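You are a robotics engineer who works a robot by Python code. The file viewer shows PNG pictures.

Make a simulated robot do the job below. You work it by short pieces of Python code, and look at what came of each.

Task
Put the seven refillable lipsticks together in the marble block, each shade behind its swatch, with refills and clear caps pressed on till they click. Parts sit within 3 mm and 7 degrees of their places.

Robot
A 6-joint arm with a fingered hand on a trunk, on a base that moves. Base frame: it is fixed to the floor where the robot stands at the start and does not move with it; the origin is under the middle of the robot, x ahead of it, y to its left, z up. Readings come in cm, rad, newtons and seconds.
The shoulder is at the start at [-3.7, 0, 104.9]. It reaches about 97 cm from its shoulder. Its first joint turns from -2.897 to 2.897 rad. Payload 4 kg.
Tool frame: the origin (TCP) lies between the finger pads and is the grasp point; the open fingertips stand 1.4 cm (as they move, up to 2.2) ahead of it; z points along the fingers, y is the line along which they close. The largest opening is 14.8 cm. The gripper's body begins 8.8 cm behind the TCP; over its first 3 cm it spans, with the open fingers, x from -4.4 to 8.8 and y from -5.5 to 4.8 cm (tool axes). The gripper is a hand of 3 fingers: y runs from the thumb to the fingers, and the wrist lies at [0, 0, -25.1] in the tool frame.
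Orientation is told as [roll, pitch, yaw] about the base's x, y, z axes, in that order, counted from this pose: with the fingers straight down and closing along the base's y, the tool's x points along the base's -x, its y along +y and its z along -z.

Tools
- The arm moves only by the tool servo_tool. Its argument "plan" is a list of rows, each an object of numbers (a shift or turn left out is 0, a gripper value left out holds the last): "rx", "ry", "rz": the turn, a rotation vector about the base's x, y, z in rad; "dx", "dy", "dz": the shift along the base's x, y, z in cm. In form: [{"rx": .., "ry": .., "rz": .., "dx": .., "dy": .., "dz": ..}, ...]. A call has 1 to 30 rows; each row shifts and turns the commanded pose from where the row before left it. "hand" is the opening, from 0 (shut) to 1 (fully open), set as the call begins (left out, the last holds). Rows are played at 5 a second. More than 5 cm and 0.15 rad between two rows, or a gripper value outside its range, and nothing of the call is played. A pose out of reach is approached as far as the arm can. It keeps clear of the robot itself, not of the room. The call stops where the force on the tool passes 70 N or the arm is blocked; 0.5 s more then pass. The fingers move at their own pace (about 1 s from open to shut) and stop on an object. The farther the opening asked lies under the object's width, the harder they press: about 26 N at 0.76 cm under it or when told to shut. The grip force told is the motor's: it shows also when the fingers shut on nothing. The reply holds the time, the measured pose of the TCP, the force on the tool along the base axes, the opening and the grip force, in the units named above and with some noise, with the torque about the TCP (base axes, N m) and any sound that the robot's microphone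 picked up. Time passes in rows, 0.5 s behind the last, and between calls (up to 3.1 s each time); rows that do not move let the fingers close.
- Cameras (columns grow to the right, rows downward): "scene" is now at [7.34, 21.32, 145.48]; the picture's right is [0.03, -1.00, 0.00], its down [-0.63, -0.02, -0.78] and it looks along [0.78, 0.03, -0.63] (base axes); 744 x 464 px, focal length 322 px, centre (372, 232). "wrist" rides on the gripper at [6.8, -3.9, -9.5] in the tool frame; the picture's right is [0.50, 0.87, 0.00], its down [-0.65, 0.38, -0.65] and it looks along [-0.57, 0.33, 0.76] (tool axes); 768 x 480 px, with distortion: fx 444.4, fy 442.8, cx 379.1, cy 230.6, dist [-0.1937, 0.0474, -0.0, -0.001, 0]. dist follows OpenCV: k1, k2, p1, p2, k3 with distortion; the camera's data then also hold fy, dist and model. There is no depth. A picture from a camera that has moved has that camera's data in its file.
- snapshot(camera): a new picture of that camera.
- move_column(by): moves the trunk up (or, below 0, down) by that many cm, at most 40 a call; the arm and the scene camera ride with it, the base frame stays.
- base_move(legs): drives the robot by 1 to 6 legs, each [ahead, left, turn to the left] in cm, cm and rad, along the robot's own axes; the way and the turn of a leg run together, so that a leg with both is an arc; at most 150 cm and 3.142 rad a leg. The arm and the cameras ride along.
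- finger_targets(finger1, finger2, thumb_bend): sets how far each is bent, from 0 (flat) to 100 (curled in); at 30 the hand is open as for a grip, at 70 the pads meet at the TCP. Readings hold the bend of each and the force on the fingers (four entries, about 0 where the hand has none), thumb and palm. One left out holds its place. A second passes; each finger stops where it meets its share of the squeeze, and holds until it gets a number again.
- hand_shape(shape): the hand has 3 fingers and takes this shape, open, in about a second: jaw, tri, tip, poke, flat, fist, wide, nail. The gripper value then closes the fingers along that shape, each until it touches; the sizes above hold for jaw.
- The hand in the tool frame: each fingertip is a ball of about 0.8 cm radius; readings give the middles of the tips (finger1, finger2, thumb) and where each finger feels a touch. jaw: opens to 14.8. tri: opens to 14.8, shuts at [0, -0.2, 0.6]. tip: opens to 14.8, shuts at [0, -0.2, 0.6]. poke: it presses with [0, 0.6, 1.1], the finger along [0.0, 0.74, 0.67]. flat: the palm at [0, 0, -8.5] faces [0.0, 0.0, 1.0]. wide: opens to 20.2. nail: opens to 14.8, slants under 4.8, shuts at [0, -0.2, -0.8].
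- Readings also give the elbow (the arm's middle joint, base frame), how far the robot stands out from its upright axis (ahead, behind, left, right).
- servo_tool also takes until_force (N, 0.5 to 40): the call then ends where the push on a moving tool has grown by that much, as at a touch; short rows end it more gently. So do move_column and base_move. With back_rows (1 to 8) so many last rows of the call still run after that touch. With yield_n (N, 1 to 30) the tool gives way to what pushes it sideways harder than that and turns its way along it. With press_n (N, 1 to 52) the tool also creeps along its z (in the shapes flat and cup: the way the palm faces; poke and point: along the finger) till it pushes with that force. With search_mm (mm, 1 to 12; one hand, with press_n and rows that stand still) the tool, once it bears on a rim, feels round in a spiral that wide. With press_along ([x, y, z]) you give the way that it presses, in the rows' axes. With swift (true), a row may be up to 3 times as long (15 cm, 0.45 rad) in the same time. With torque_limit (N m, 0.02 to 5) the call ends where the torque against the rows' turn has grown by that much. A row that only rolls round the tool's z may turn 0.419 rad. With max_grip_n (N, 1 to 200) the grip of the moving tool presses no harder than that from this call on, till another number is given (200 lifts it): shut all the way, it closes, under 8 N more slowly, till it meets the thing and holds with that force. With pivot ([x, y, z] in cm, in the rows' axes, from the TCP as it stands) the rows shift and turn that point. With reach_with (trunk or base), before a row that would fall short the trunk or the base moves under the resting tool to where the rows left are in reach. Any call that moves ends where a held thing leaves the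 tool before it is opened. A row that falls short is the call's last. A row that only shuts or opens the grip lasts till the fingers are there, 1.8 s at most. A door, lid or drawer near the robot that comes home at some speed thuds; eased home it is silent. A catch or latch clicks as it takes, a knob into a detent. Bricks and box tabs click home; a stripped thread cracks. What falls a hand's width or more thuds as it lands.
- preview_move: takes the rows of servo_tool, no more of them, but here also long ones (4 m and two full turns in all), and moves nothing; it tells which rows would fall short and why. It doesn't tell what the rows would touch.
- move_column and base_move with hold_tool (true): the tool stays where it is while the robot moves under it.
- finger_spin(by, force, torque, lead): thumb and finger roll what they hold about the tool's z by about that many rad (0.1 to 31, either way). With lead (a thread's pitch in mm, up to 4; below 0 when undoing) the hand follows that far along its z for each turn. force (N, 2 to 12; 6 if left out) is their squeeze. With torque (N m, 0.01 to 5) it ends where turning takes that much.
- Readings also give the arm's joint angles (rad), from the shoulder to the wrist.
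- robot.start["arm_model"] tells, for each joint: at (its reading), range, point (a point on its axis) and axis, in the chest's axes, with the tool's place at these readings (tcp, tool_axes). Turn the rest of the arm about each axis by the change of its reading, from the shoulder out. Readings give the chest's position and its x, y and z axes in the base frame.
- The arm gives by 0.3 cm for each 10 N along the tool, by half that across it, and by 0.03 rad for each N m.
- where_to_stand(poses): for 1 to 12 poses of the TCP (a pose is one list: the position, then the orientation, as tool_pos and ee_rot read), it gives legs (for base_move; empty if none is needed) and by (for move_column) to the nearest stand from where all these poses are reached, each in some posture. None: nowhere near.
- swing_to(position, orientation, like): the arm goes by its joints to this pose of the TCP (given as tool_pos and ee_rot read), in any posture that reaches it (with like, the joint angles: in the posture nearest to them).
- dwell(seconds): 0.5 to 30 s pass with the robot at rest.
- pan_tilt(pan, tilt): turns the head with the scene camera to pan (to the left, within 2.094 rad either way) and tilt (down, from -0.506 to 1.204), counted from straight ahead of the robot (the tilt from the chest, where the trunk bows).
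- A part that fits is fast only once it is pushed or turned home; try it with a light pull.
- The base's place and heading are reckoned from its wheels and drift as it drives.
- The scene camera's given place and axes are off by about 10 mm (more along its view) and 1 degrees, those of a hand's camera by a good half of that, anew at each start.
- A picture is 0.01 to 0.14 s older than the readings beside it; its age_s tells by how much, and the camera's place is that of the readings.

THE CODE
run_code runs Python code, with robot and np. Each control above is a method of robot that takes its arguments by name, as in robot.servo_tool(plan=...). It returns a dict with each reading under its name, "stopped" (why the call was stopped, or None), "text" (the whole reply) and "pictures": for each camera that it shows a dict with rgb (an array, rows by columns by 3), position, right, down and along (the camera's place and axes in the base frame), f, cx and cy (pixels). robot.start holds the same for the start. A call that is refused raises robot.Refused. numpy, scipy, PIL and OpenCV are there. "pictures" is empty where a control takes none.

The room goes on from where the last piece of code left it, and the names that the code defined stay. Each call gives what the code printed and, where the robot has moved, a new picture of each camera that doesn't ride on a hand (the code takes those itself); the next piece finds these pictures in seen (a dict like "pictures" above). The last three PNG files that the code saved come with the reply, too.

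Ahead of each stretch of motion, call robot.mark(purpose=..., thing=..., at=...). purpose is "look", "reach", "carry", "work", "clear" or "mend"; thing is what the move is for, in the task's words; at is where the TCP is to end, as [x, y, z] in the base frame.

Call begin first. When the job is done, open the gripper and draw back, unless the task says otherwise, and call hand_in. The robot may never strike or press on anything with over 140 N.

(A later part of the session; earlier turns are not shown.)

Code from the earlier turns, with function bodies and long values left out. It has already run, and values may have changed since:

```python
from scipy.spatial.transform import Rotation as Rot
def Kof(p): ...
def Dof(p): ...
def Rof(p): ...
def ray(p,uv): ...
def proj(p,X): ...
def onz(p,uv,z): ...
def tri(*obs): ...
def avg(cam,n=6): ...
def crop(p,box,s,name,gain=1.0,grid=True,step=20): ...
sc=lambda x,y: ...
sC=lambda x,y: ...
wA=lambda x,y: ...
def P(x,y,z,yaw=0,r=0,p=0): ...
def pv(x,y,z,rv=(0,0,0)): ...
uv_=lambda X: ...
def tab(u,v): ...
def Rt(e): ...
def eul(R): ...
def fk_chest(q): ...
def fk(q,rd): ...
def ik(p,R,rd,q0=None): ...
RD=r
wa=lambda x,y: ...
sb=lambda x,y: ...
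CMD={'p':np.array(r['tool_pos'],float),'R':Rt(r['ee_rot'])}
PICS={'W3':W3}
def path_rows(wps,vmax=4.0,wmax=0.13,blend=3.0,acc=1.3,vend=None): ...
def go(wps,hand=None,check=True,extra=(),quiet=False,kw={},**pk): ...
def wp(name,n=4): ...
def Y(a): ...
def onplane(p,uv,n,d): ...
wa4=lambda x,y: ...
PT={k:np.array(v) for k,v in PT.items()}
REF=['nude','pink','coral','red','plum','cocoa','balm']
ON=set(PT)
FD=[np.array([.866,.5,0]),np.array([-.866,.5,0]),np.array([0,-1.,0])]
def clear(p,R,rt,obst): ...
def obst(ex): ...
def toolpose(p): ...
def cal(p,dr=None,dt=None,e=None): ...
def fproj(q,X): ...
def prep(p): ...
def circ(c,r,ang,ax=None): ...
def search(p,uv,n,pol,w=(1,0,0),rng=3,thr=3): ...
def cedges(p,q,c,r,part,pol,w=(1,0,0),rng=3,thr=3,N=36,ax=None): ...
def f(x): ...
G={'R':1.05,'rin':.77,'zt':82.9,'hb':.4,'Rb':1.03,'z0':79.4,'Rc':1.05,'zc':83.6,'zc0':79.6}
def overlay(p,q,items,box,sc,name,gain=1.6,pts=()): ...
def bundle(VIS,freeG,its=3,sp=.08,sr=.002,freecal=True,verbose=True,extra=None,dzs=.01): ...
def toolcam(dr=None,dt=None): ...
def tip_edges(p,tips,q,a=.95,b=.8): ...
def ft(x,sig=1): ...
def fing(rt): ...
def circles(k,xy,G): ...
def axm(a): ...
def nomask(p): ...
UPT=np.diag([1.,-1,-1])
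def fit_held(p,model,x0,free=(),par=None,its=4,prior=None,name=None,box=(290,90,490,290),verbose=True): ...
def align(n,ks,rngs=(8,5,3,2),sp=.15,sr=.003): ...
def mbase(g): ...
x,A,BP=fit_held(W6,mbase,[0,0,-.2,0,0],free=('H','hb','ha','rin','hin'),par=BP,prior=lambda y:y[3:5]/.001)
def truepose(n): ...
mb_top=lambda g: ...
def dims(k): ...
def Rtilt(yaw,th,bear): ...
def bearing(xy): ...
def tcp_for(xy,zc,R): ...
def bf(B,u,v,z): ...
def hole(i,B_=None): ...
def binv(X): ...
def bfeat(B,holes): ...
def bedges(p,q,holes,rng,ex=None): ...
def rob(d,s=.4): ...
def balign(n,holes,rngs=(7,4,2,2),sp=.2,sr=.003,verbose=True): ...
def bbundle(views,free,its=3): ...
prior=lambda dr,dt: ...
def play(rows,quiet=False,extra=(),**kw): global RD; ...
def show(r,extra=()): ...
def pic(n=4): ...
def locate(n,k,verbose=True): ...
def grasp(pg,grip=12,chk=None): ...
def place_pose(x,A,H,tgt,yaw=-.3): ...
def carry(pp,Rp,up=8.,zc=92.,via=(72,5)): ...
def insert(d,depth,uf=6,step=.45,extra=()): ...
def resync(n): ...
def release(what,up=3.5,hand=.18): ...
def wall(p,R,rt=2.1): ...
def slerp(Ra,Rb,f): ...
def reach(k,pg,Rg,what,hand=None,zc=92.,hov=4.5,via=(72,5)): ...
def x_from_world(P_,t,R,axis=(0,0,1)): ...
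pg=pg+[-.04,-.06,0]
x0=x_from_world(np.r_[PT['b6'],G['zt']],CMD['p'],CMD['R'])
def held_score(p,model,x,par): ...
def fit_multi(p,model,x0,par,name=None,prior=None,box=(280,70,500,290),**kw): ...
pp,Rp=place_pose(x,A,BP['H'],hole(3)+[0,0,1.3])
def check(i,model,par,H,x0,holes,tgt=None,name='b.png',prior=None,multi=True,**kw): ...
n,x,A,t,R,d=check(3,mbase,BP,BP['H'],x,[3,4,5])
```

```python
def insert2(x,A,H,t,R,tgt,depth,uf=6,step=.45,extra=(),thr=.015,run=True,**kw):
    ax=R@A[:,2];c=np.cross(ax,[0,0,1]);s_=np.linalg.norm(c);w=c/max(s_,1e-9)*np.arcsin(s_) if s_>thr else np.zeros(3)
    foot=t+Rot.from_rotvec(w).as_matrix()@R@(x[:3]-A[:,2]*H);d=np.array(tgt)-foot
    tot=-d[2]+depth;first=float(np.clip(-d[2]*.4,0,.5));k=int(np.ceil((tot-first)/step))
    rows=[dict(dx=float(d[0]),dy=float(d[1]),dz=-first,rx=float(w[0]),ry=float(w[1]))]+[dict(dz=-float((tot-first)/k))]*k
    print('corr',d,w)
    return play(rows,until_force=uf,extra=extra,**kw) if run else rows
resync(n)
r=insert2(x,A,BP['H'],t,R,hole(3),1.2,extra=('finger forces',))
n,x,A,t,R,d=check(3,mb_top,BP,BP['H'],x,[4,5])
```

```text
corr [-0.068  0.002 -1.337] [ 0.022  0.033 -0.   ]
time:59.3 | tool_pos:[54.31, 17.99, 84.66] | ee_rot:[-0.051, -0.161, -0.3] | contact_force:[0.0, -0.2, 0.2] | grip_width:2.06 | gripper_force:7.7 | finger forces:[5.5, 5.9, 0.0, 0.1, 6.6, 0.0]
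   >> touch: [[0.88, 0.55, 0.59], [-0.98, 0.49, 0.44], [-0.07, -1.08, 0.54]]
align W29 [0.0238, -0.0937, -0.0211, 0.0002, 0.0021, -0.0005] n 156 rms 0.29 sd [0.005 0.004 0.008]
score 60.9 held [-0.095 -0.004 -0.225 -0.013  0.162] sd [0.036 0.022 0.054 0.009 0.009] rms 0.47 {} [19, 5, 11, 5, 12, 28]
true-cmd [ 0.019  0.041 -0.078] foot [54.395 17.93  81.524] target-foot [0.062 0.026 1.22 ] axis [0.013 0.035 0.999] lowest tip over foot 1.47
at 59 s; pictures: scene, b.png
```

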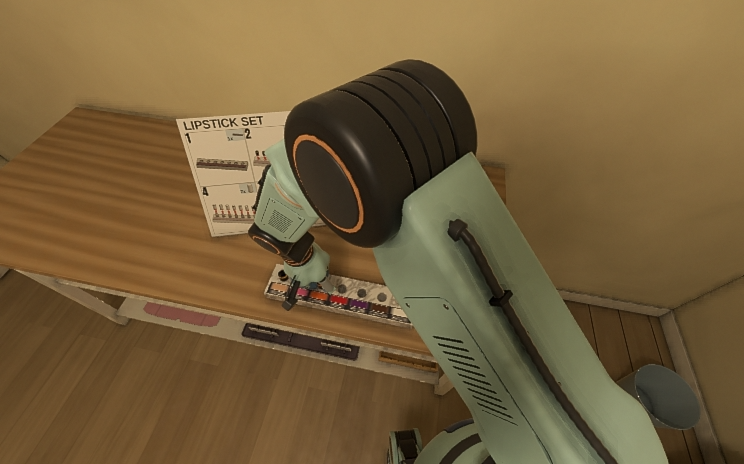

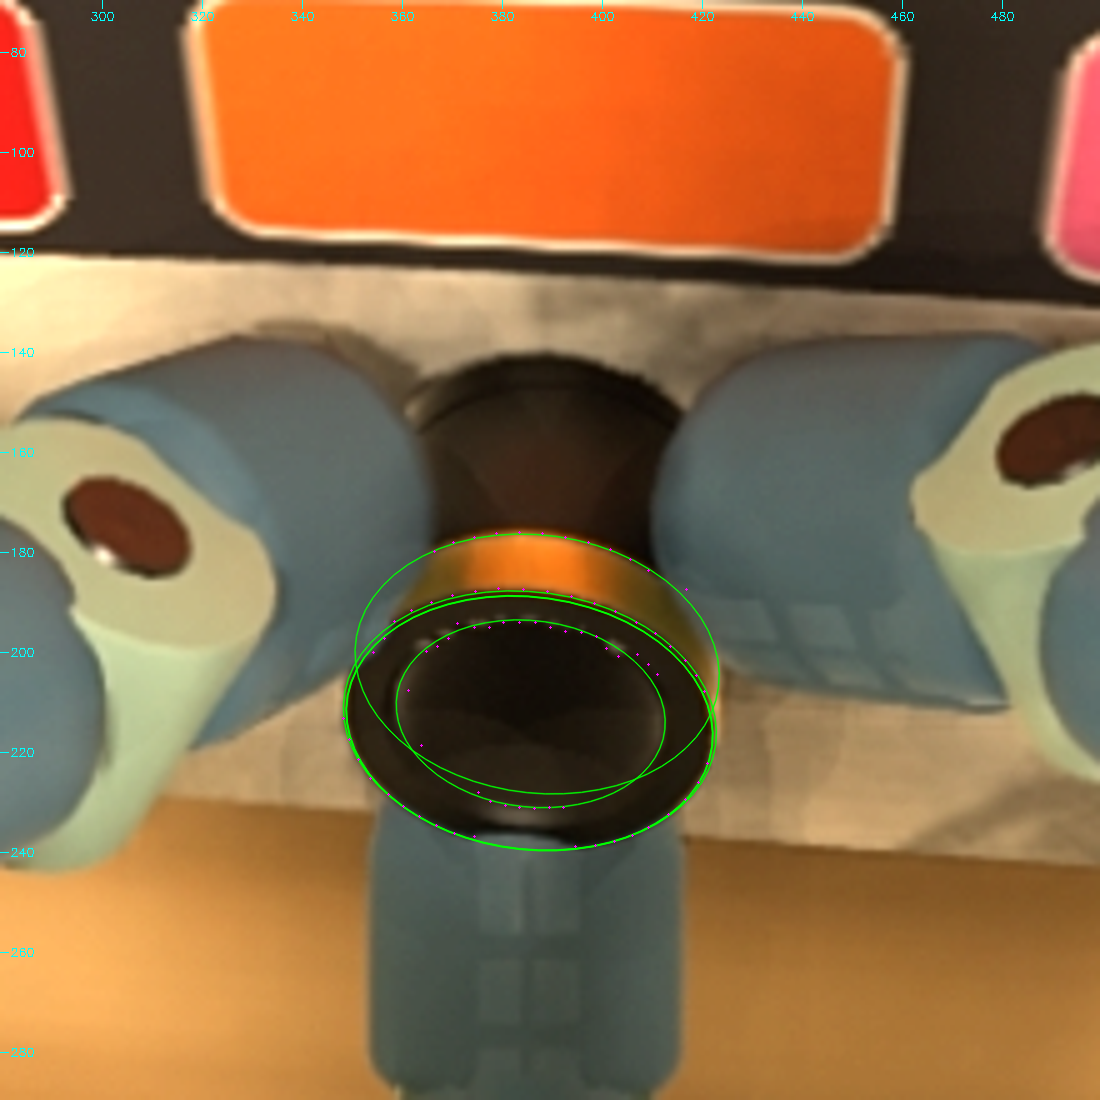

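```python
def bestyaw(k,th,zc,rt=2.1,lo=-1.3,hi=.85,top=4):
    L=[]
    for a in np.arange(lo,hi,.025):
        R=Rtilt(a,th,bearing(PT[k]));L.append((round(float(a),3),*clear(tcp_for(PT[k],zc,R),R,rt,obst(k))))
    L=sorted(L,key=lambda t:-t[1]);print(k,L[:top]);return L[0][0]
r=release('lipstick base in the coral hole',hand=.17)
n=pic();crop(PICS[n],(200,20,600,280),3,'b.png',1.3)
a=bestyaw('b7',.18,83.3)
Rg=Rtilt(a,.18,bearing(PT['b7']));pg=tcp_for(PT['b7'],83.3,Rg);print(wall(pg,Rg))
r=reach('b7',pg,Rg,'fourth lipstick base')
n=pic();xy=locate(n,'b7');xy7=locate(n,'c7');xy6=locate(n,'c6')
overlay(PICS[n],cal(PICS[n]),[(c[1],c[2]) for k,v in(('b7',xy),('c7',xy7),('c6',xy6)) for c in circles(k,v,G)]+[(np.r_[PT[k],85.58],.6) for k in REF],np.array((0,0,768,480)),1.8,'a.png')
```

```text
time:61.2 | tool_pos:[54.31, 17.89, 88.29] | ee_rot:[-0.048, -0.161, -0.301] | contact_force:[-0.2, 0.0, 0.0] | grip_width:2.47 | gripper_force:0.0
b7 [(0.35, 0.38, 'c6'), (0.325, 0.34, 'plum'), (0.375, 0.29, 'c6'), (0.3, 0.22, 'plum')]
(np.float64(104.73), np.float64(103.99))
time:65.0 | tool_pos:[101.84, 5.09, 88.42] | ee_rot:[0.017, -0.18, 0.346] | contact_force:[-0.1, -1.1, 0.0] | grip_width:2.47 | gripper_force:0.1 | joint angles:[0.044, 1.216, 0.0, 0.597, 0.002, 1.049, -1.461]
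locate b7 [102.043   5.411] was [102.038   5.331] rms 0.36 72 cam-cmd [0.027 0.033 0.099]
locate c7 [106.939   8.057] was [106.886   7.96 ] rms 0.16 16 cam-cmd [0.027 0.033 0.099]
locate c6 [98.274  3.449] was [98.262  3.365] rms 0.13 18 cam-cmd [0.027 0.033 0.099]
code19:12: RuntimeWarning: invalid value encountered in cast
  uv=T(fproj(q,circ(c,r,np.linspace(0,2*np.pi,60),ax[0] if ax else None)));cv2.polylines(a,[np.round(uv*8).astype(np.int32)],True,(0,255,0),1,cv2.LINE_AA,3)
at 65 s; pictures: scene, b.png, a.png
```

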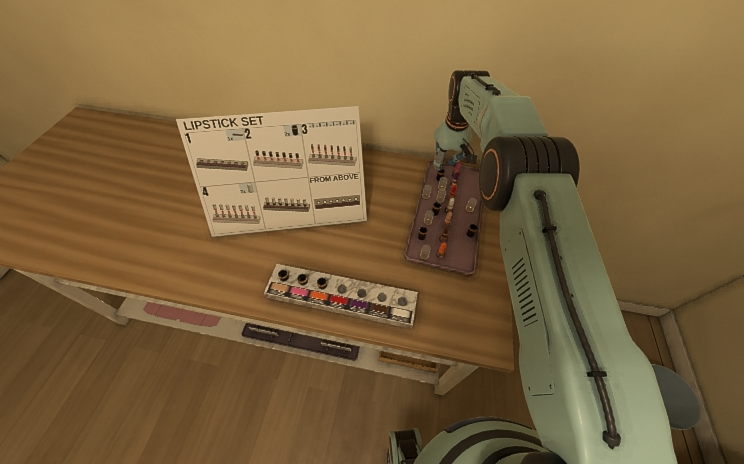

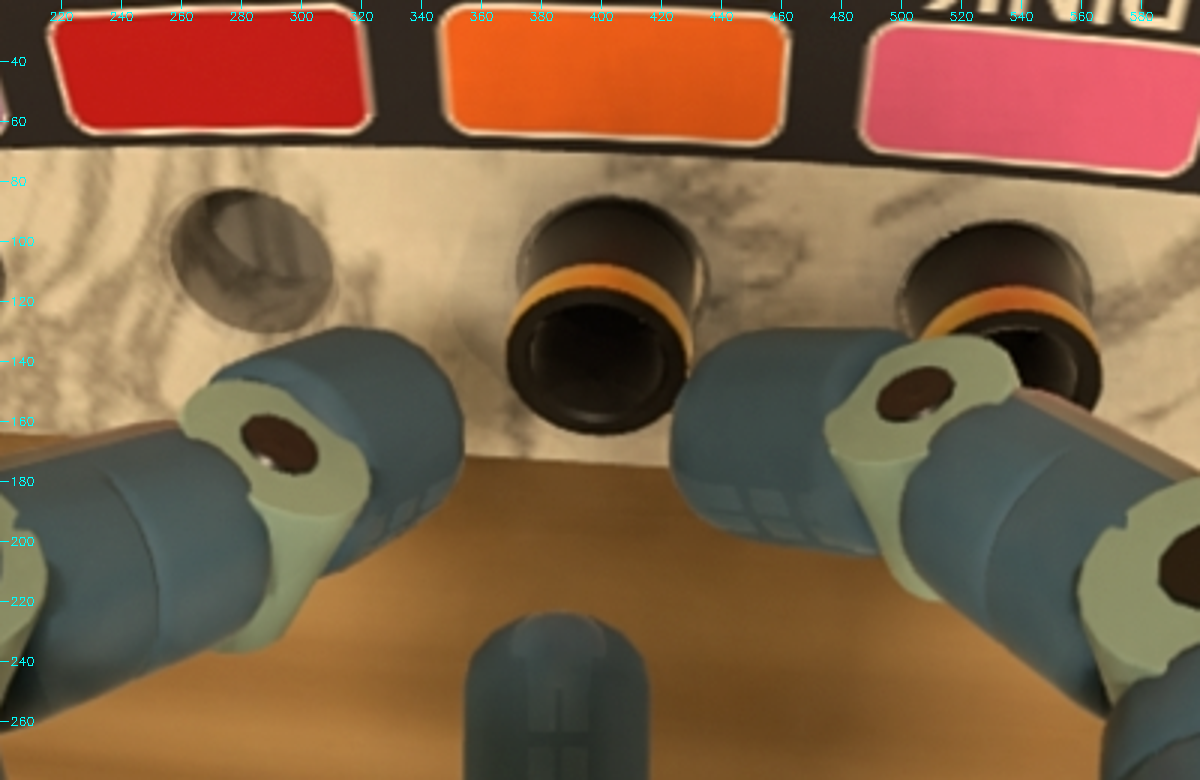

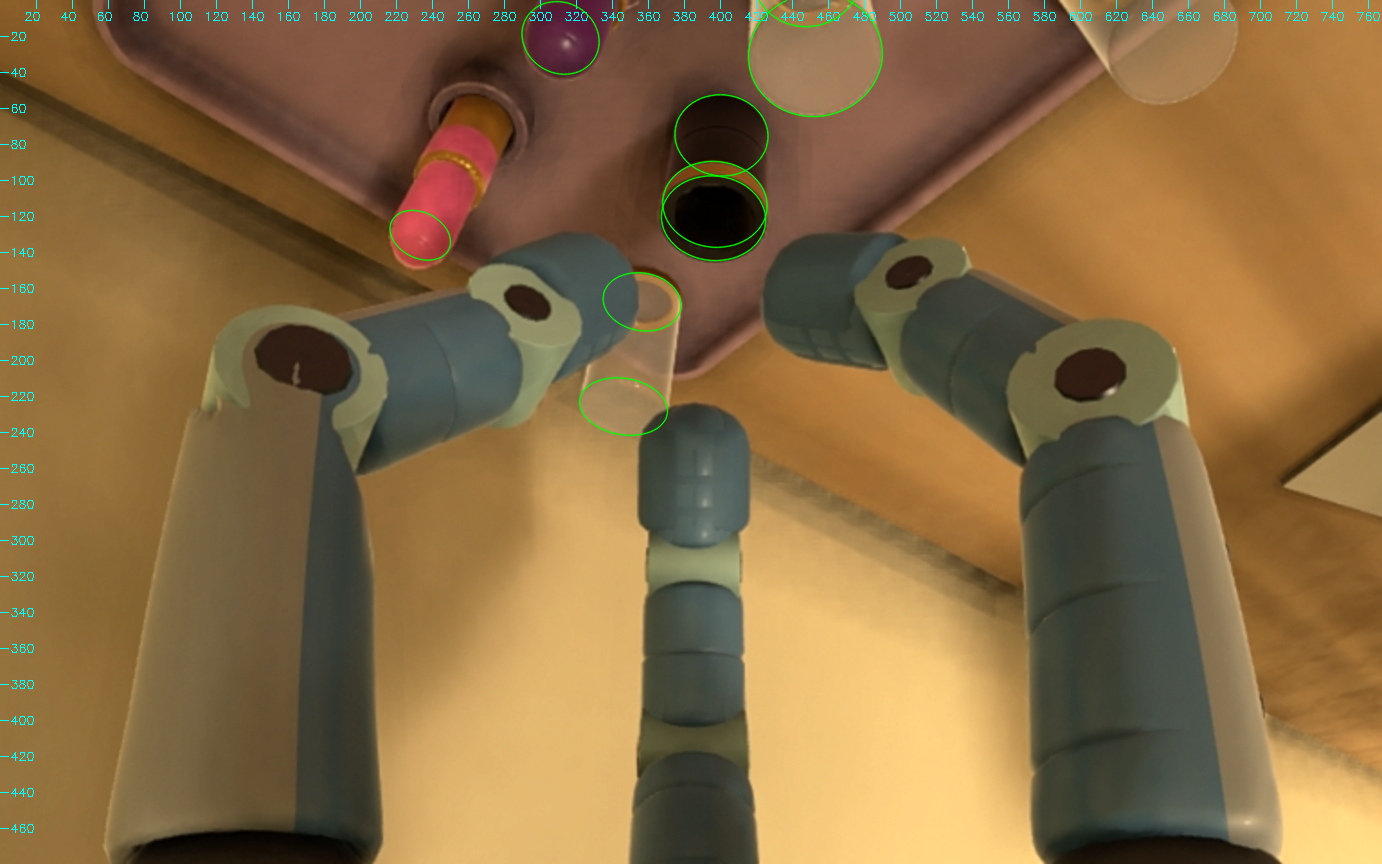

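```python
def pick_base(k,pg,i,holes,nm):
    r=grasp(pg,grip=8);n=pic()
    x0=x_from_world(np.r_[PT[k],G['zt']],CMD['p'],CMD['R']);x0[3:]*=.75
    x,A,par=fit_multi(PICS[n],mbase,x0,BP);print('axis',CMD['R']@A[:,2])
    crop(PICS[n],(0,0,768,480),1.6,'a.png',1.5,step=40)
    assert 1.5<r['grip_width']<2.25 and min(r['finger forces'][j] for j in(0,1,4))>2
    if np.hypot(*x[3:])>.1: x[3:]*=.85;A=axm(x[3:])@UPT
    pp,Rp=place_pose(x,A,BP['H'],hole(i)+[0,0,1.3])
    print('q',ik(pp,Rp,RD,[-.6,.7,0,1.9,-.1,.5,0])[0])
    robot.mark(purpose='carry',thing=f'lipstick base to the {nm} hole',at=list(map(float,pp-[0,0,2.6])))
    r=carry(pp,Rp);ON.discard(k)
    return check(i,mbase,BP,BP['H'],x,holes)
n,x,A,t,R,d=pick_base('b7',pg,4,[4,5,6],'red')
```

```text
time:67.3 | tool_pos:[101.9, 5.11, 83.9] | ee_rot:[0.017, -0.18, 0.344] | contact_force:[-0.1, 0.2, -0.3] | grip_width:1.72 | gripper_force:7.6 | finger forces:[6.6, 7.2, 0.0, 0.1, 7.0, 0.1]
   >> mean force: [0.08, -0.06, 0.27]
   >> touch: [[0.93, 0.57, 0.55], [-1.05, 0.49, 0.46], [-0.1, -1.01, 0.56]]
score 104.6 held [-0.084  0.045 -0.2   -0.002  0.13 ] sd [0.012 0.008 0.019 0.004 0.003] rms 0.34 {} [19, 5, 14, 5, 12, 13, 53]
axis [-0.039 -0.037  0.999]
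q [-0.648  0.631  0.     1.964 -0.37   0.484  0.205]
time:71.3 | tool_pos:[55.59, 13.13, 87.2] | ee_rot:[-0.005, -0.11, -0.298] | contact_force:[-1.0, 0.0, 0.1] | grip_width:1.72 | gripper_force:8.0 | joint angles:[-0.648, 0.632, 0.0, 1.967, -0.368, 0.485, 0.202]
   >> touch: [[0.95, 0.51, 0.65], [-1.02, 0.48, 0.5], [0.0, -0.96, 0.63]]
align W33 [0.0114, -0.2312, -0.0071, 0.0015, -0.0005, 0.0005] n 205 rms 0.24 sd [0.009 0.007 0.006]
score 103.1 held [-0.101  0.046 -0.174 -0.005  0.117] sd [0.012 0.008 0.019 0.003 0.003] rms 0.32 {} [18, 5, 13, 5, 11, 17, 49]
true-cmd [-0.006 -0.086 -0.072] foot [55.636 13.2   83.948] target-foot [ 0.008  0.079 -1.204] axis [ 0.006 -0.003  1.   ] lowest tip over foot 1.63
at 71 s; pictures: scene, a.png, b.png
```

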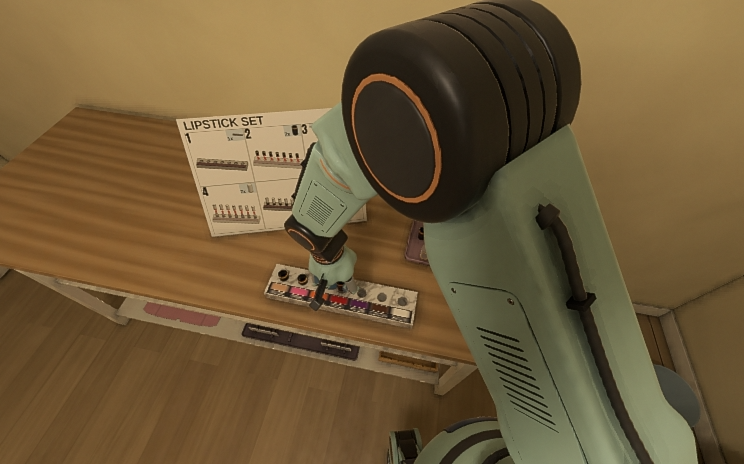

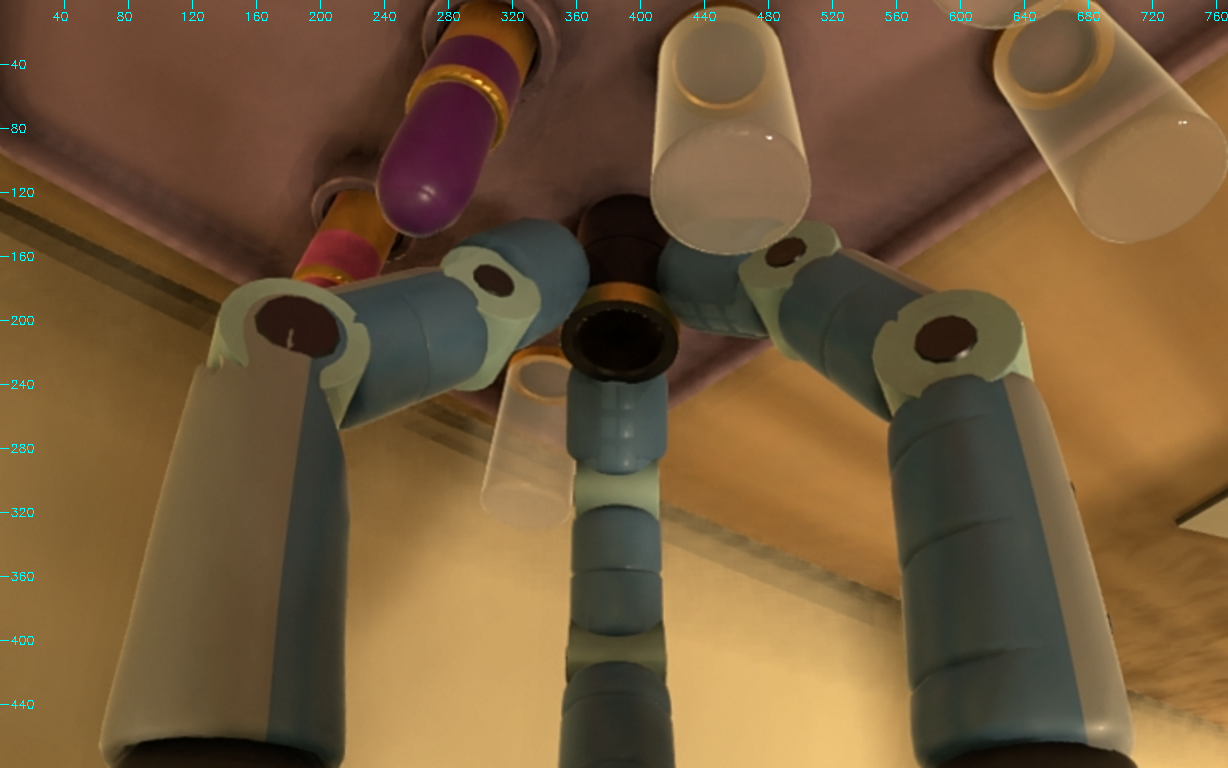

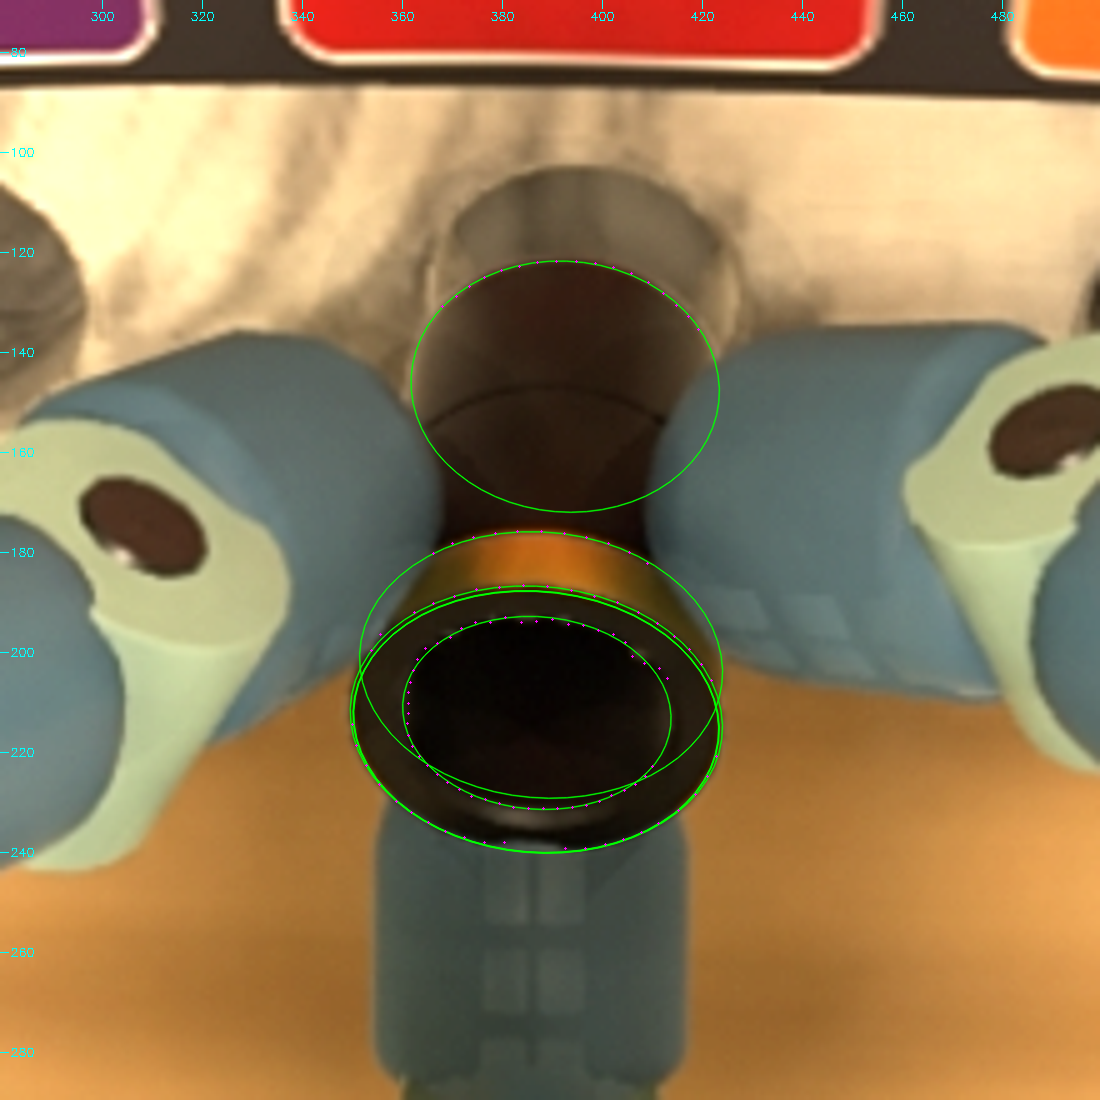

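```python
def finish_base(i,holes,nm,depth=1.35):
    global n,x,A,t,R,d
    resync(n)
    r=insert2(x,A,BP['H'],t,R,hole(i),depth)
    n=pic();balign(n,holes);t,R=truepose(n);dep=hole(i)[2]-(t+R@(x[:3]-A[:,2]*BP['H']))[2];print('depth',dep)
    assert dep>.9
    resync(n)
    release(f'lipstick base in the {nm} hole',hand=.17)
    n=pic();crop(PICS[n],(200,20,600,280),2.5,'b.png',1.3)
finish_base(4,[5,6],'red')
a=bestyaw('b4',0,83.45,rt=2.05)
L=[]
for th in (.04,.08):
    for be in np.arange(0,6.28,.52):
        for a_ in np.arange(-1.3,.85,.05):
            R_=Rtilt(a_,th,be);L.append((*clear(tcp_for(PT['b4'],83.45,R_),R_,2.05,obst('b4')),th,round(be,2),round(a_,2)))
print(sorted(L,key=lambda t:-t[0])[:5])
Rg=Y(a);pg=tcp_for(PT['b4'],83.45,Rg)
r=reach('b4',pg,Rg,'fifth lipstick base')
n=pic();xy=locate(n,'b4')
overlay(PICS[n],cal(PICS[n]),[(c[1],c[2]) for k,v in(('b4',xy),('c2',PT['c2']),('c4',PT['c4'])) for c in circles(k,v,G)]+[(np.r_[PT[k],85.58],.6) for k in ('nude','balm')],np.array((0,0,768,480)),1.8,'a.png')
```

```text
corr [ 0.008  0.079 -1.204] [0. 0. 0.]
time:73.0 | tool_pos:[55.65, 13.2, 84.72] | ee_rot:[-0.003, -0.108, -0.298] | contact_force:[0.0, 0.5, 0.0] | grip_width:1.72 | gripper_force:8.1
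   >> touch: [[0.85, 0.4, 0.63], [-1.01, 0.52, 0.52], [0.02, -0.96, 0.59]]
align W34 [-0.0724, -0.1031, -0.1721, 0.0003, 0.0007, 0.0001] n 157 rms 0.24 sd [0.005 0.005 0.007]
depth 1.2783903122844151
time:75.0 | tool_pos:[55.61, 13.36, 88.28] | ee_rot:[-0.003, -0.108, -0.298] | contact_force:[0.2, -0.7, -0.2] | grip_width:2.45 | gripper_force:0.0
b4 [(-0.975, 0.25, 'nude'), (-1.0, 0.19, 'balm'), (-0.95, 0.14, 'nude'), (-1.025, 0.1, 'balm')]
[(0.39, 'nude', 0.08, np.float64(4.68), np.float64(-0.95)), (0.38, 'nude', 0.08, np.float64(5.2), np.float64(-0.95)), (0.33, 'nude', 0.08, np.float64(5.72), np.float64(-0.95)), (0.32, 'c4', 0.08, np.float64(4.16), np.float64(-0.95)), (0.31, 'balm', 0.08, np.float64(4.16), np.float64(-1.0))]
time:78.1 | tool_pos:[88.92, 1.87, 88.56] | ee_rot:[-0.003, 0.002, -0.972] | contact_force:[0.6, -0.5, -0.3] | grip_width:2.45 | gripper_force:0.0 | joint angles:[0.0, 0.89, 0.0, 1.271, 0.0, 0.885, -0.096]
locate b4 [88.902  2.004] was [88.868  1.899] rms 0.35 72 cam-cmd [0.013 0.144 0.103]
at 78 s; pictures: scene, b.png, a.png
```

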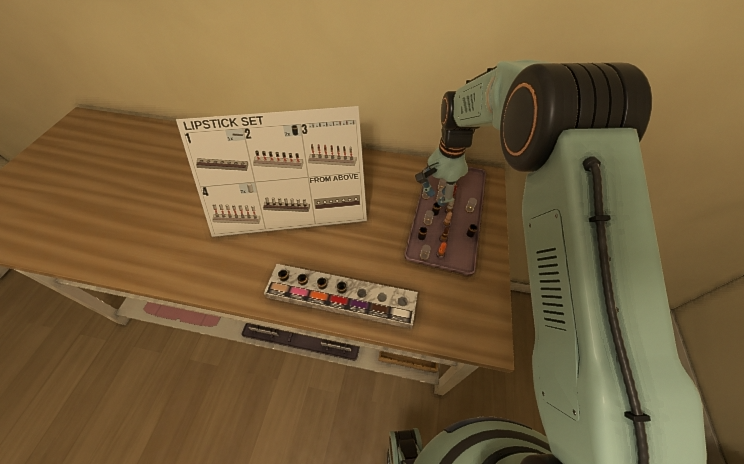

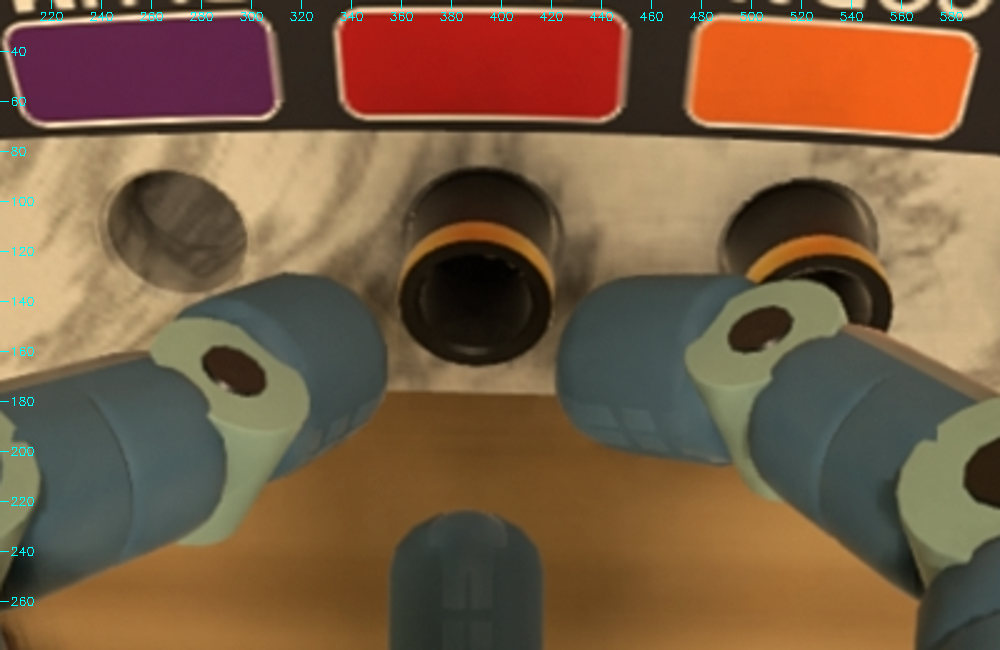

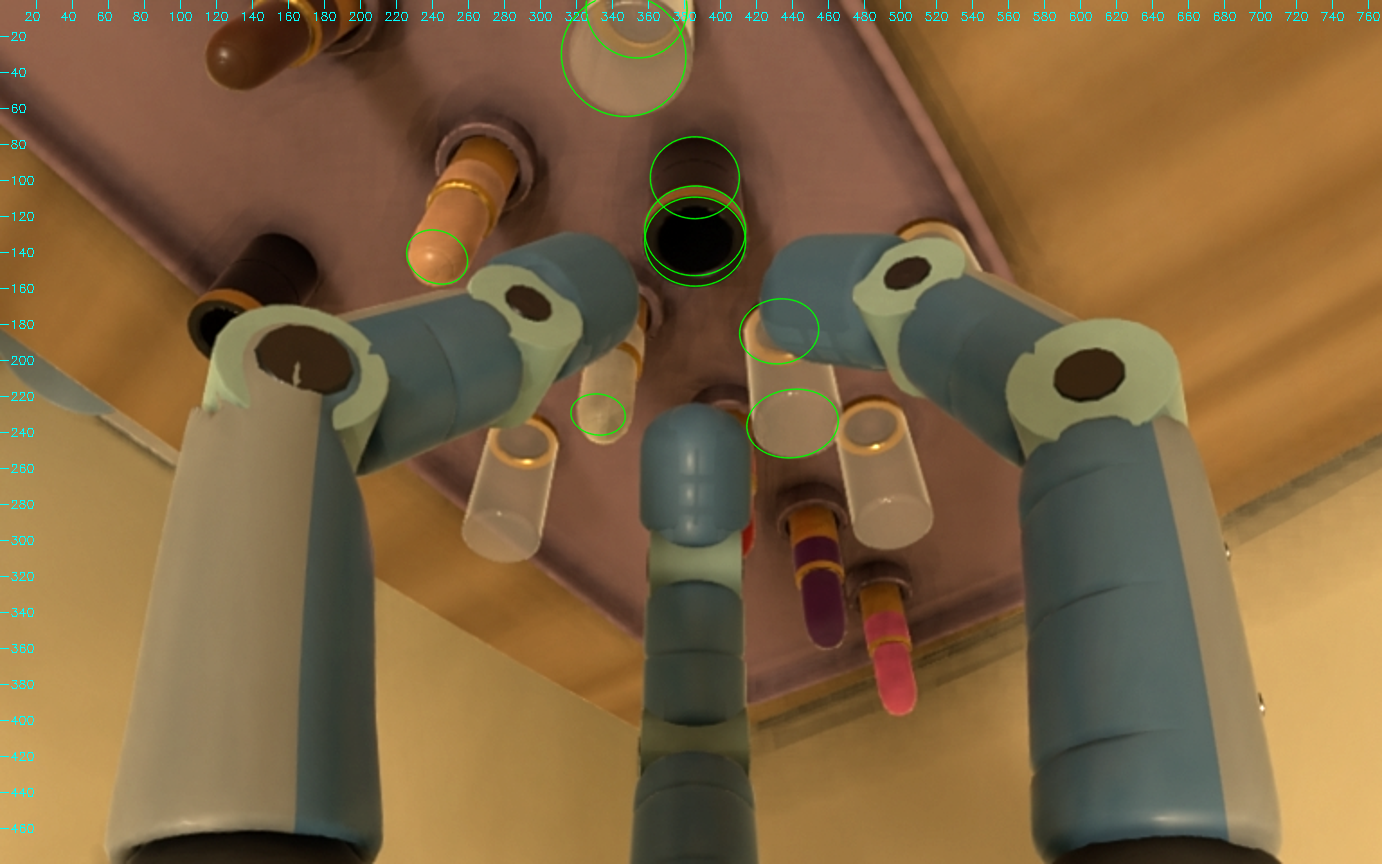

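```python
n,x,A,t,R,d=pick_base('b4',pg+[.02,0,0],5,[5,6,7],'plum')
```

```text
time:80.5 | tool_pos:[88.87, 1.97, 84.08] | ee_rot:[-0.001, 0.002, -0.972] | contact_force:[0.1, -0.6, -0.1] | grip_width:1.84 | gripper_force:8.2 | finger forces:[6.3, 7.0, 0.0, 0.1, 6.5, 0.0]
   >> mean force: [-0.11, 0.19, 0.08]
   >> touch: [[0.9, 0.58, 0.49], [-1.05, 0.49, 0.56], [-0.02, -0.98, 0.52]]
score 105.6 held [-0.024  0.052 -0.024 -0.011  0.014] sd [0.012 0.008 0.019 0.003 0.003] rms 0.26 {} [14, 4, 13, 5, 10, 17, 53]
axis [-0.001 -0.017  1.   ]
q [-0.524  0.575  0.     2.068 -0.159  0.425 -0.103]
time:83.8 | tool_pos:[56.82, 8.58, 87.23] | ee_rot:[-0.012, -0.012, -0.301] | contact_force:[-0.3, 0.2, 0.6] | grip_width:1.85 | gripper_force:8.2 | joint angles:[-0.525, 0.576, 0.0, 2.068, -0.154, 0.426, -0.103]
   >> touch: [[0.93, 0.58, 0.49], [-0.89, 0.47, 0.41], [0.07, -0.97, 0.5]]
align W38 [0.0177, -0.1087, 0.1242, -0.0003, -0.0006, -0.0] n 192 rms 0.24 sd [0.01  0.007 0.007]
score 91.9 held [ 0.032  0.032 -0.041 -0.028 -0.006] sd [0.013 0.009 0.02  0.004 0.003] rms 0.34 {} [13, 5, 13, 5, 10, 17, 43]
true-cmd [-0.053  0.037 -0.104] foot [56.789  8.669 83.956] target-foot [ 0.04  -0.068 -1.213] axis [-0.021 -0.01   1.   ] lowest tip over foot 1.91
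at 84 s; pictures: scene, a.png, b.png
```

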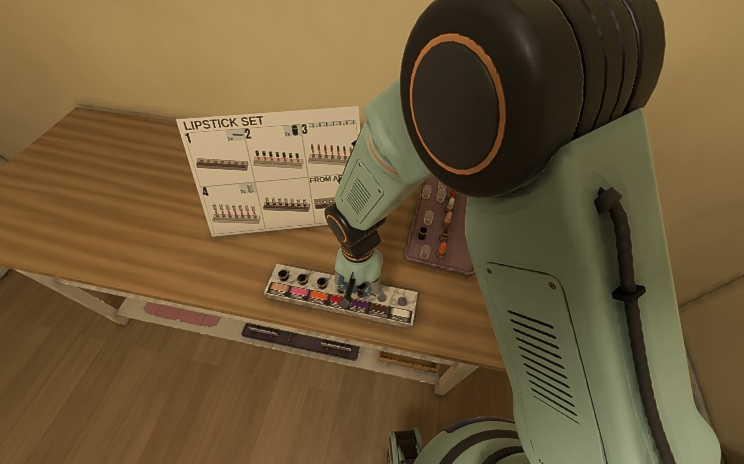

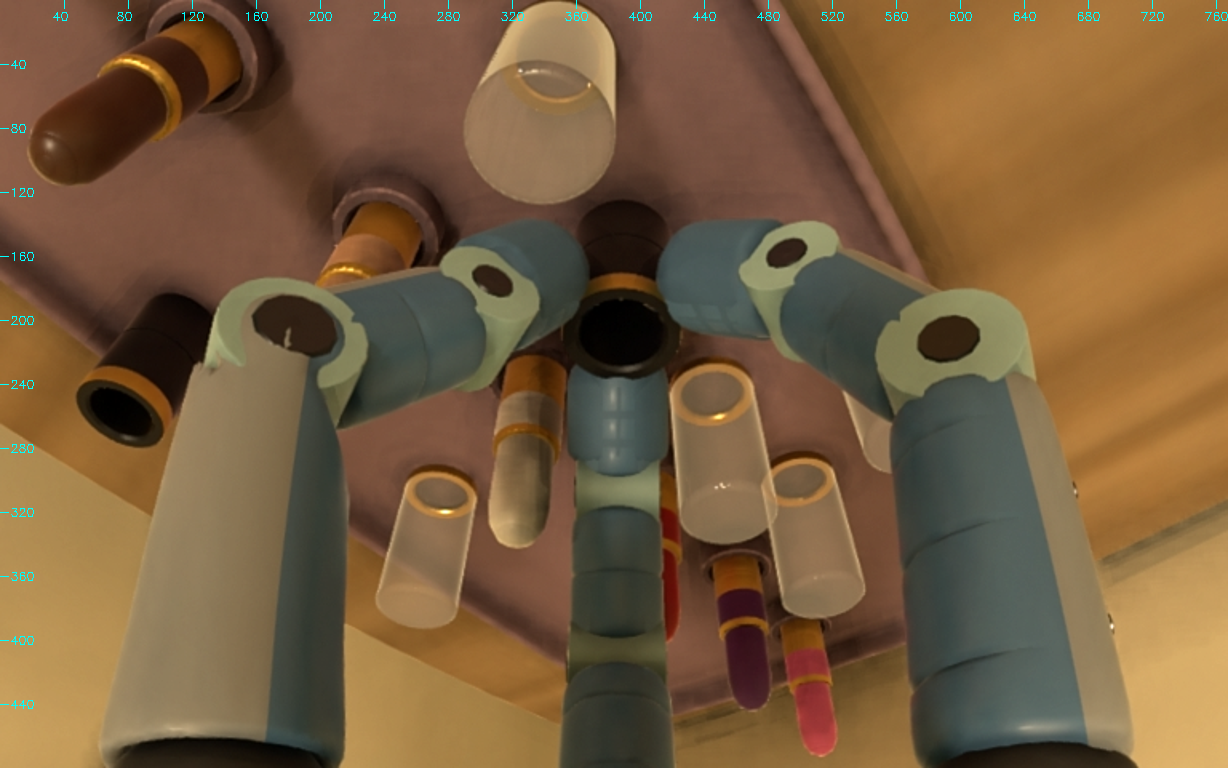

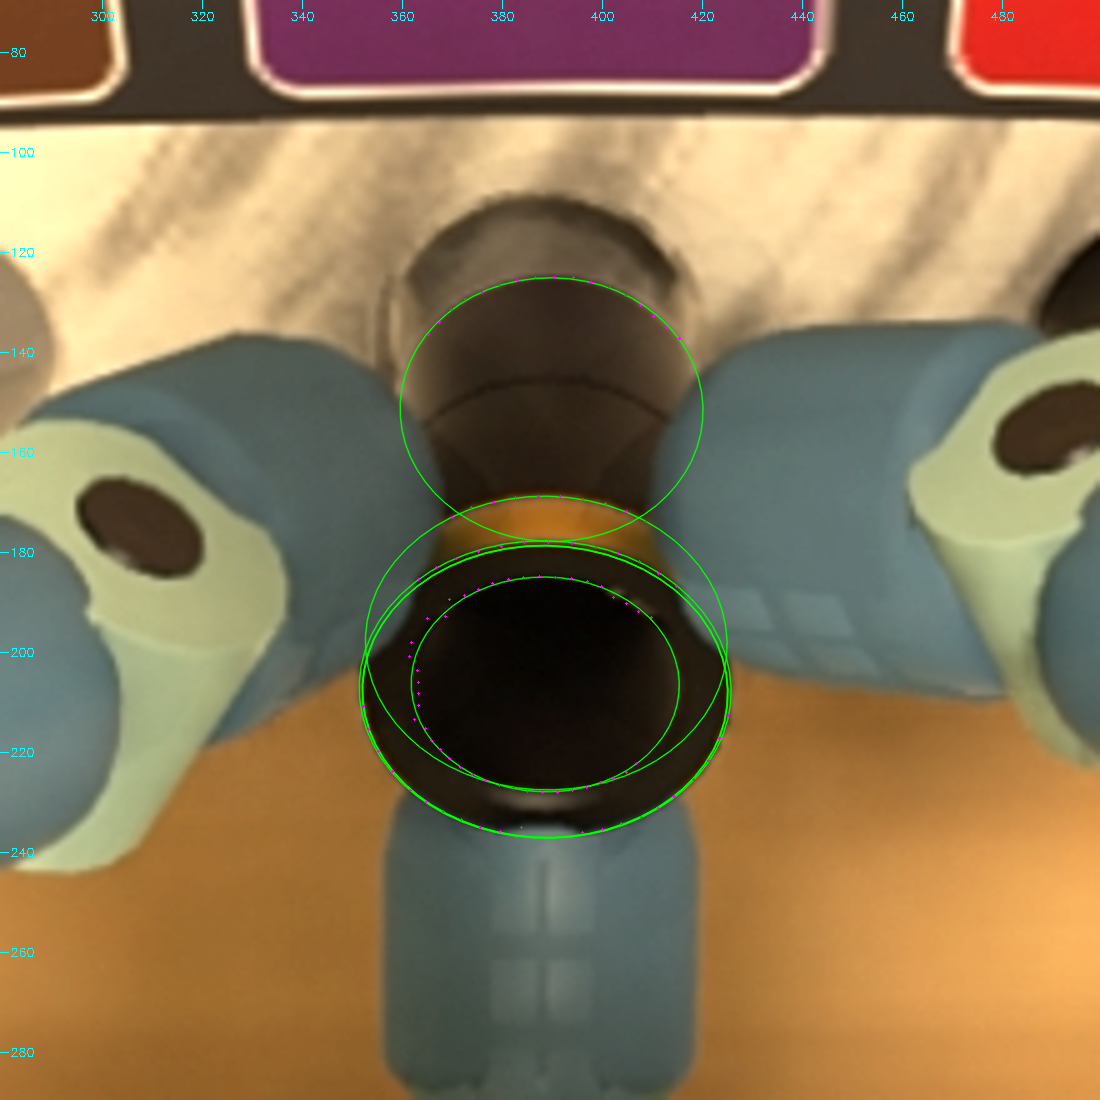

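```python
finish_base(5,[6,7],'plum',1.4)
a=bestyaw('b3',0,83.35,lo=-.9,hi=0)
Rg=Y(-.3);pg=tcp_for(PT['b3'],83.35,Rg);print(clear(pg,Rg,2.05,obst('b3')))
r=reach('b3',pg,Rg,'sixth lipstick base')
n=pic();xy=locate(n,'b3')
overlay(PICS[n],cal(PICS[n]),[(c[1],c[2]) for k,v in(('b3',xy),) for c in circles(k,v,G)]+[(np.r_[PT[k],85.58],.6) for k in ('nude','balm','red')],np.array((0,0,768,480)),1.8,'a.png')
```

```text
corr [ 0.111 -0.035 -1.212] [-0.01   0.021  0.   ]
time:85.3 | tool_pos:[56.82, 8.64, 84.77] | ee_rot:[-0.023, 0.002, -0.303] | contact_force:[-0.8, -1.4, 0.7] | grip_width:1.85 | gripper_force:8.3
   >> touch: [[0.91, 0.57, 0.53], [-0.98, 0.49, 0.46], [0.06, -0.98, 0.53]]
align W39 [-0.0103, -0.0302, -0.1178, 0.0003, 0.0001, -0.0013] n 152 rms 0.25 sd [0.005 0.005 0.007]
depth 1.330348251885141
time:87.2 | tool_pos:[56.7, 8.52, 88.23] | ee_rot:[-0.023, 0.002, -0.303] | contact_force:[-0.5, 0.5, -0.4] | grip_width:2.6 | gripper_force:0.0
b3 [(-0.025, 1.85, 'cocoa'), (-0.05, 1.76, 'cocoa'), (-0.075, 1.68, 'cocoa'), (-0.65, 1.62, 'nude')]
(1.23, 'cocoa')
time:90.0 | tool_pos:[86.22, -9.45, 88.5] | ee_rot:[-0.002, 0.002, -0.301] | contact_force:[-0.6, -0.2, -0.1] | grip_width:2.6 | gripper_force:0.0 | joint angles:[0.157, 0.737, 0.0, 1.613, 0.023, 0.698, -0.942]
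locate b3 [86.224 -9.292] was [86.119 -9.243] rms 0.38 72 cam-cmd [ 0.154 -0.214  0.127]
at 90 s; pictures: scene, b.png, a.png
```

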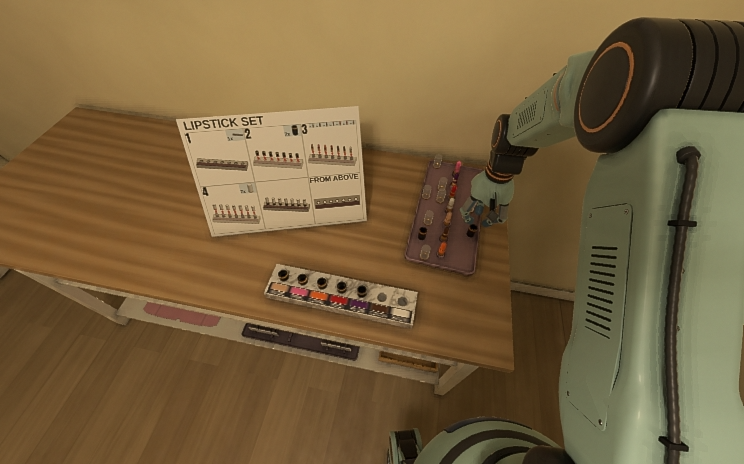

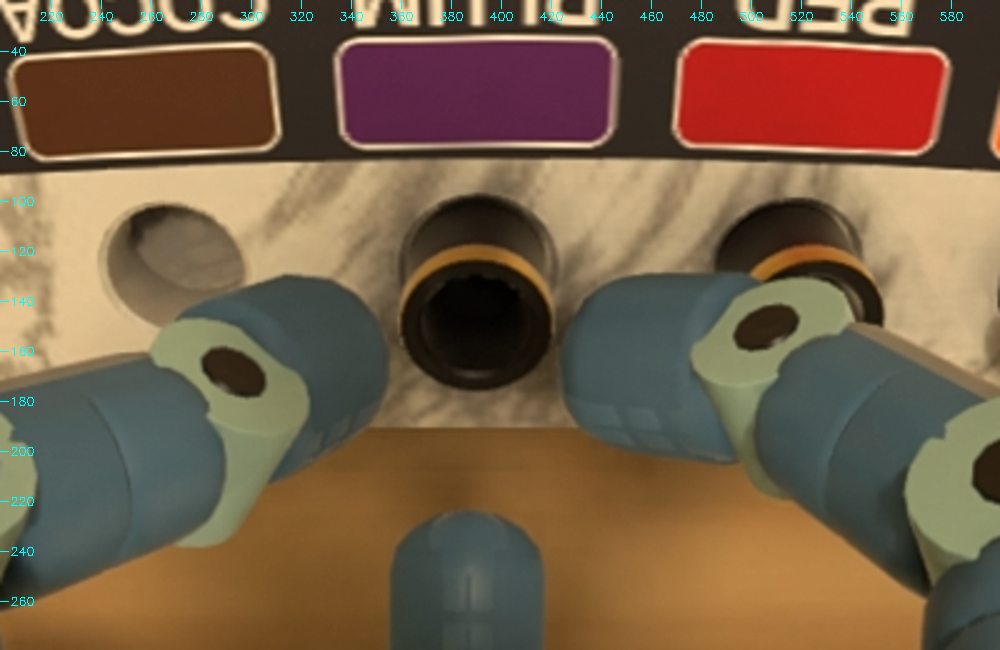

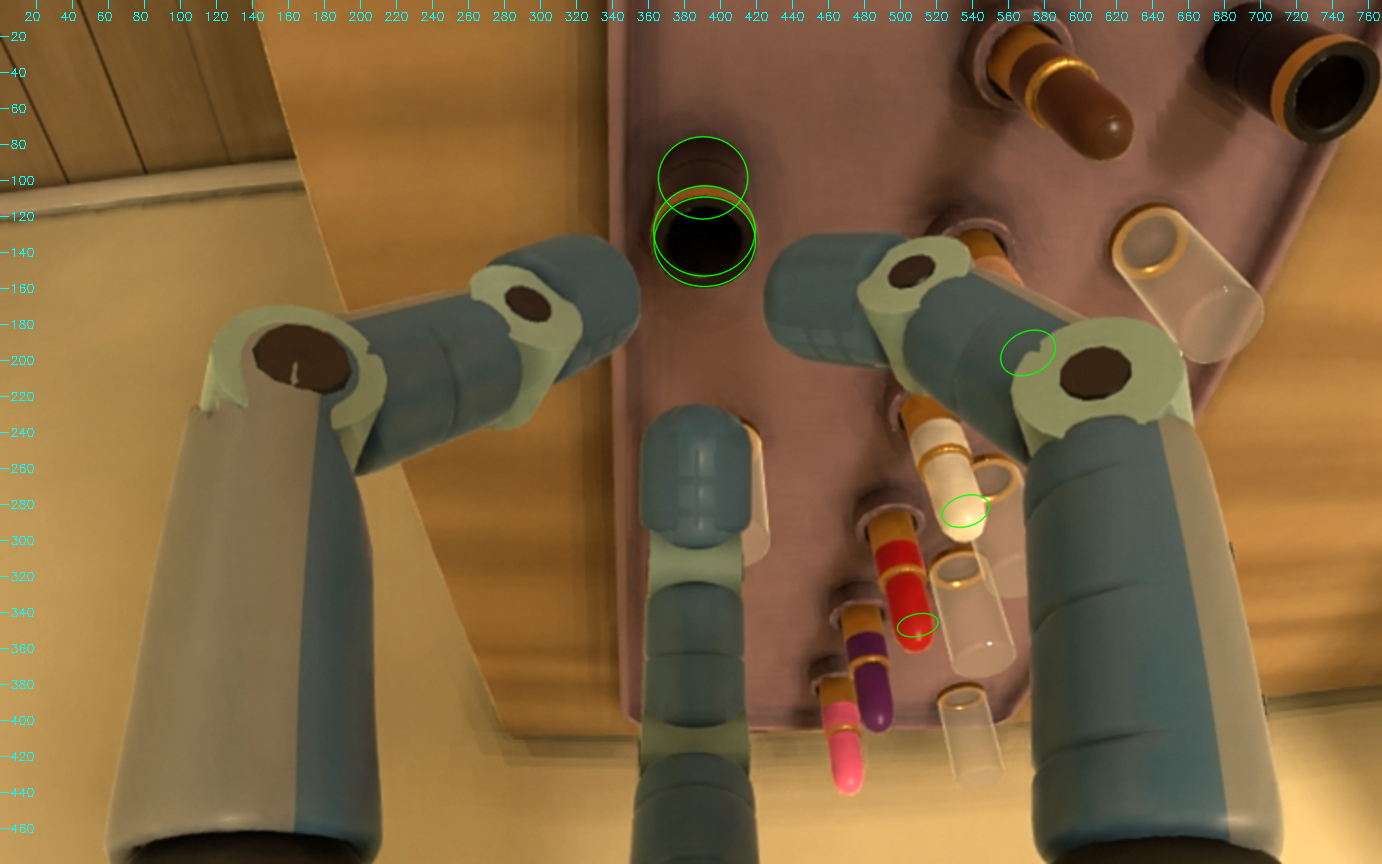

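```python
def relcorr(n,k,xy):
    c=xy-PT[k]-(toolpose(PICS[n])[0]-PICS[n]['cmd'][0])[:2];print('relcorr',c);assert np.linalg.norm(c)<.5;return np.r_[c,0]
n,x,A,t,R,d=pick_base('b3',pg+relcorr(n,'b3',xy),6,[6,7],'cocoa')
```

```text
relcorr [-0.049  0.165]
time:92.1 | tool_pos:[86.05, -9.09, 84.04] | ee_rot:[0.0, 0.002, -0.303] | contact_force:[0.6, 0.1, -0.7] | grip_width:1.97 | gripper_force:4.0 | finger forces:[1.5, 2.2, 0.0, 0.1, 2.3, 0.0]
   >> mean force: [0.04, 0.21, 0.48]
   >> touch: [[0.68, 0.4, 0.42], [-1.2, 0.51, 0.63], [-0.12, -1.09, 0.63]]
score 120.6 held [-0.248 -0.063 -0.01  -0.005  0.005] sd [0.012 0.008 0.018 0.003 0.003] rms 0.25 {} [18, 5, 15, 5, 15, 17, 56]
axis [ 0.004 -0.006  1.   ]
Traceback (most recent call last):
  File "code54", line 4, in <module>
    n,x,A,t,R,d=pick_base('b3',pg+relcorr(n,'b3',xy),6,[6,7],'cocoa')
                ~~~~~~~~~^^^^^^^^^^^^^^^^^^^^^^^^^^^^^^^^^^^^^^^^^^^^
  File "code50", line 7, in pick_base
    assert 1.5<r['grip_width']<2.25 and min(r['finger forces'][j] for j in(0,1,4))>2
           ^^^^^^^^^^^^^^^^^^^^^^^^^^^^^^^^^^^^^^^^^^^^^^^^^^^^^^^^^^^^^^^^^^^^^^^^^
AssertionError
at 92 s; pictures: scene, a.png
```

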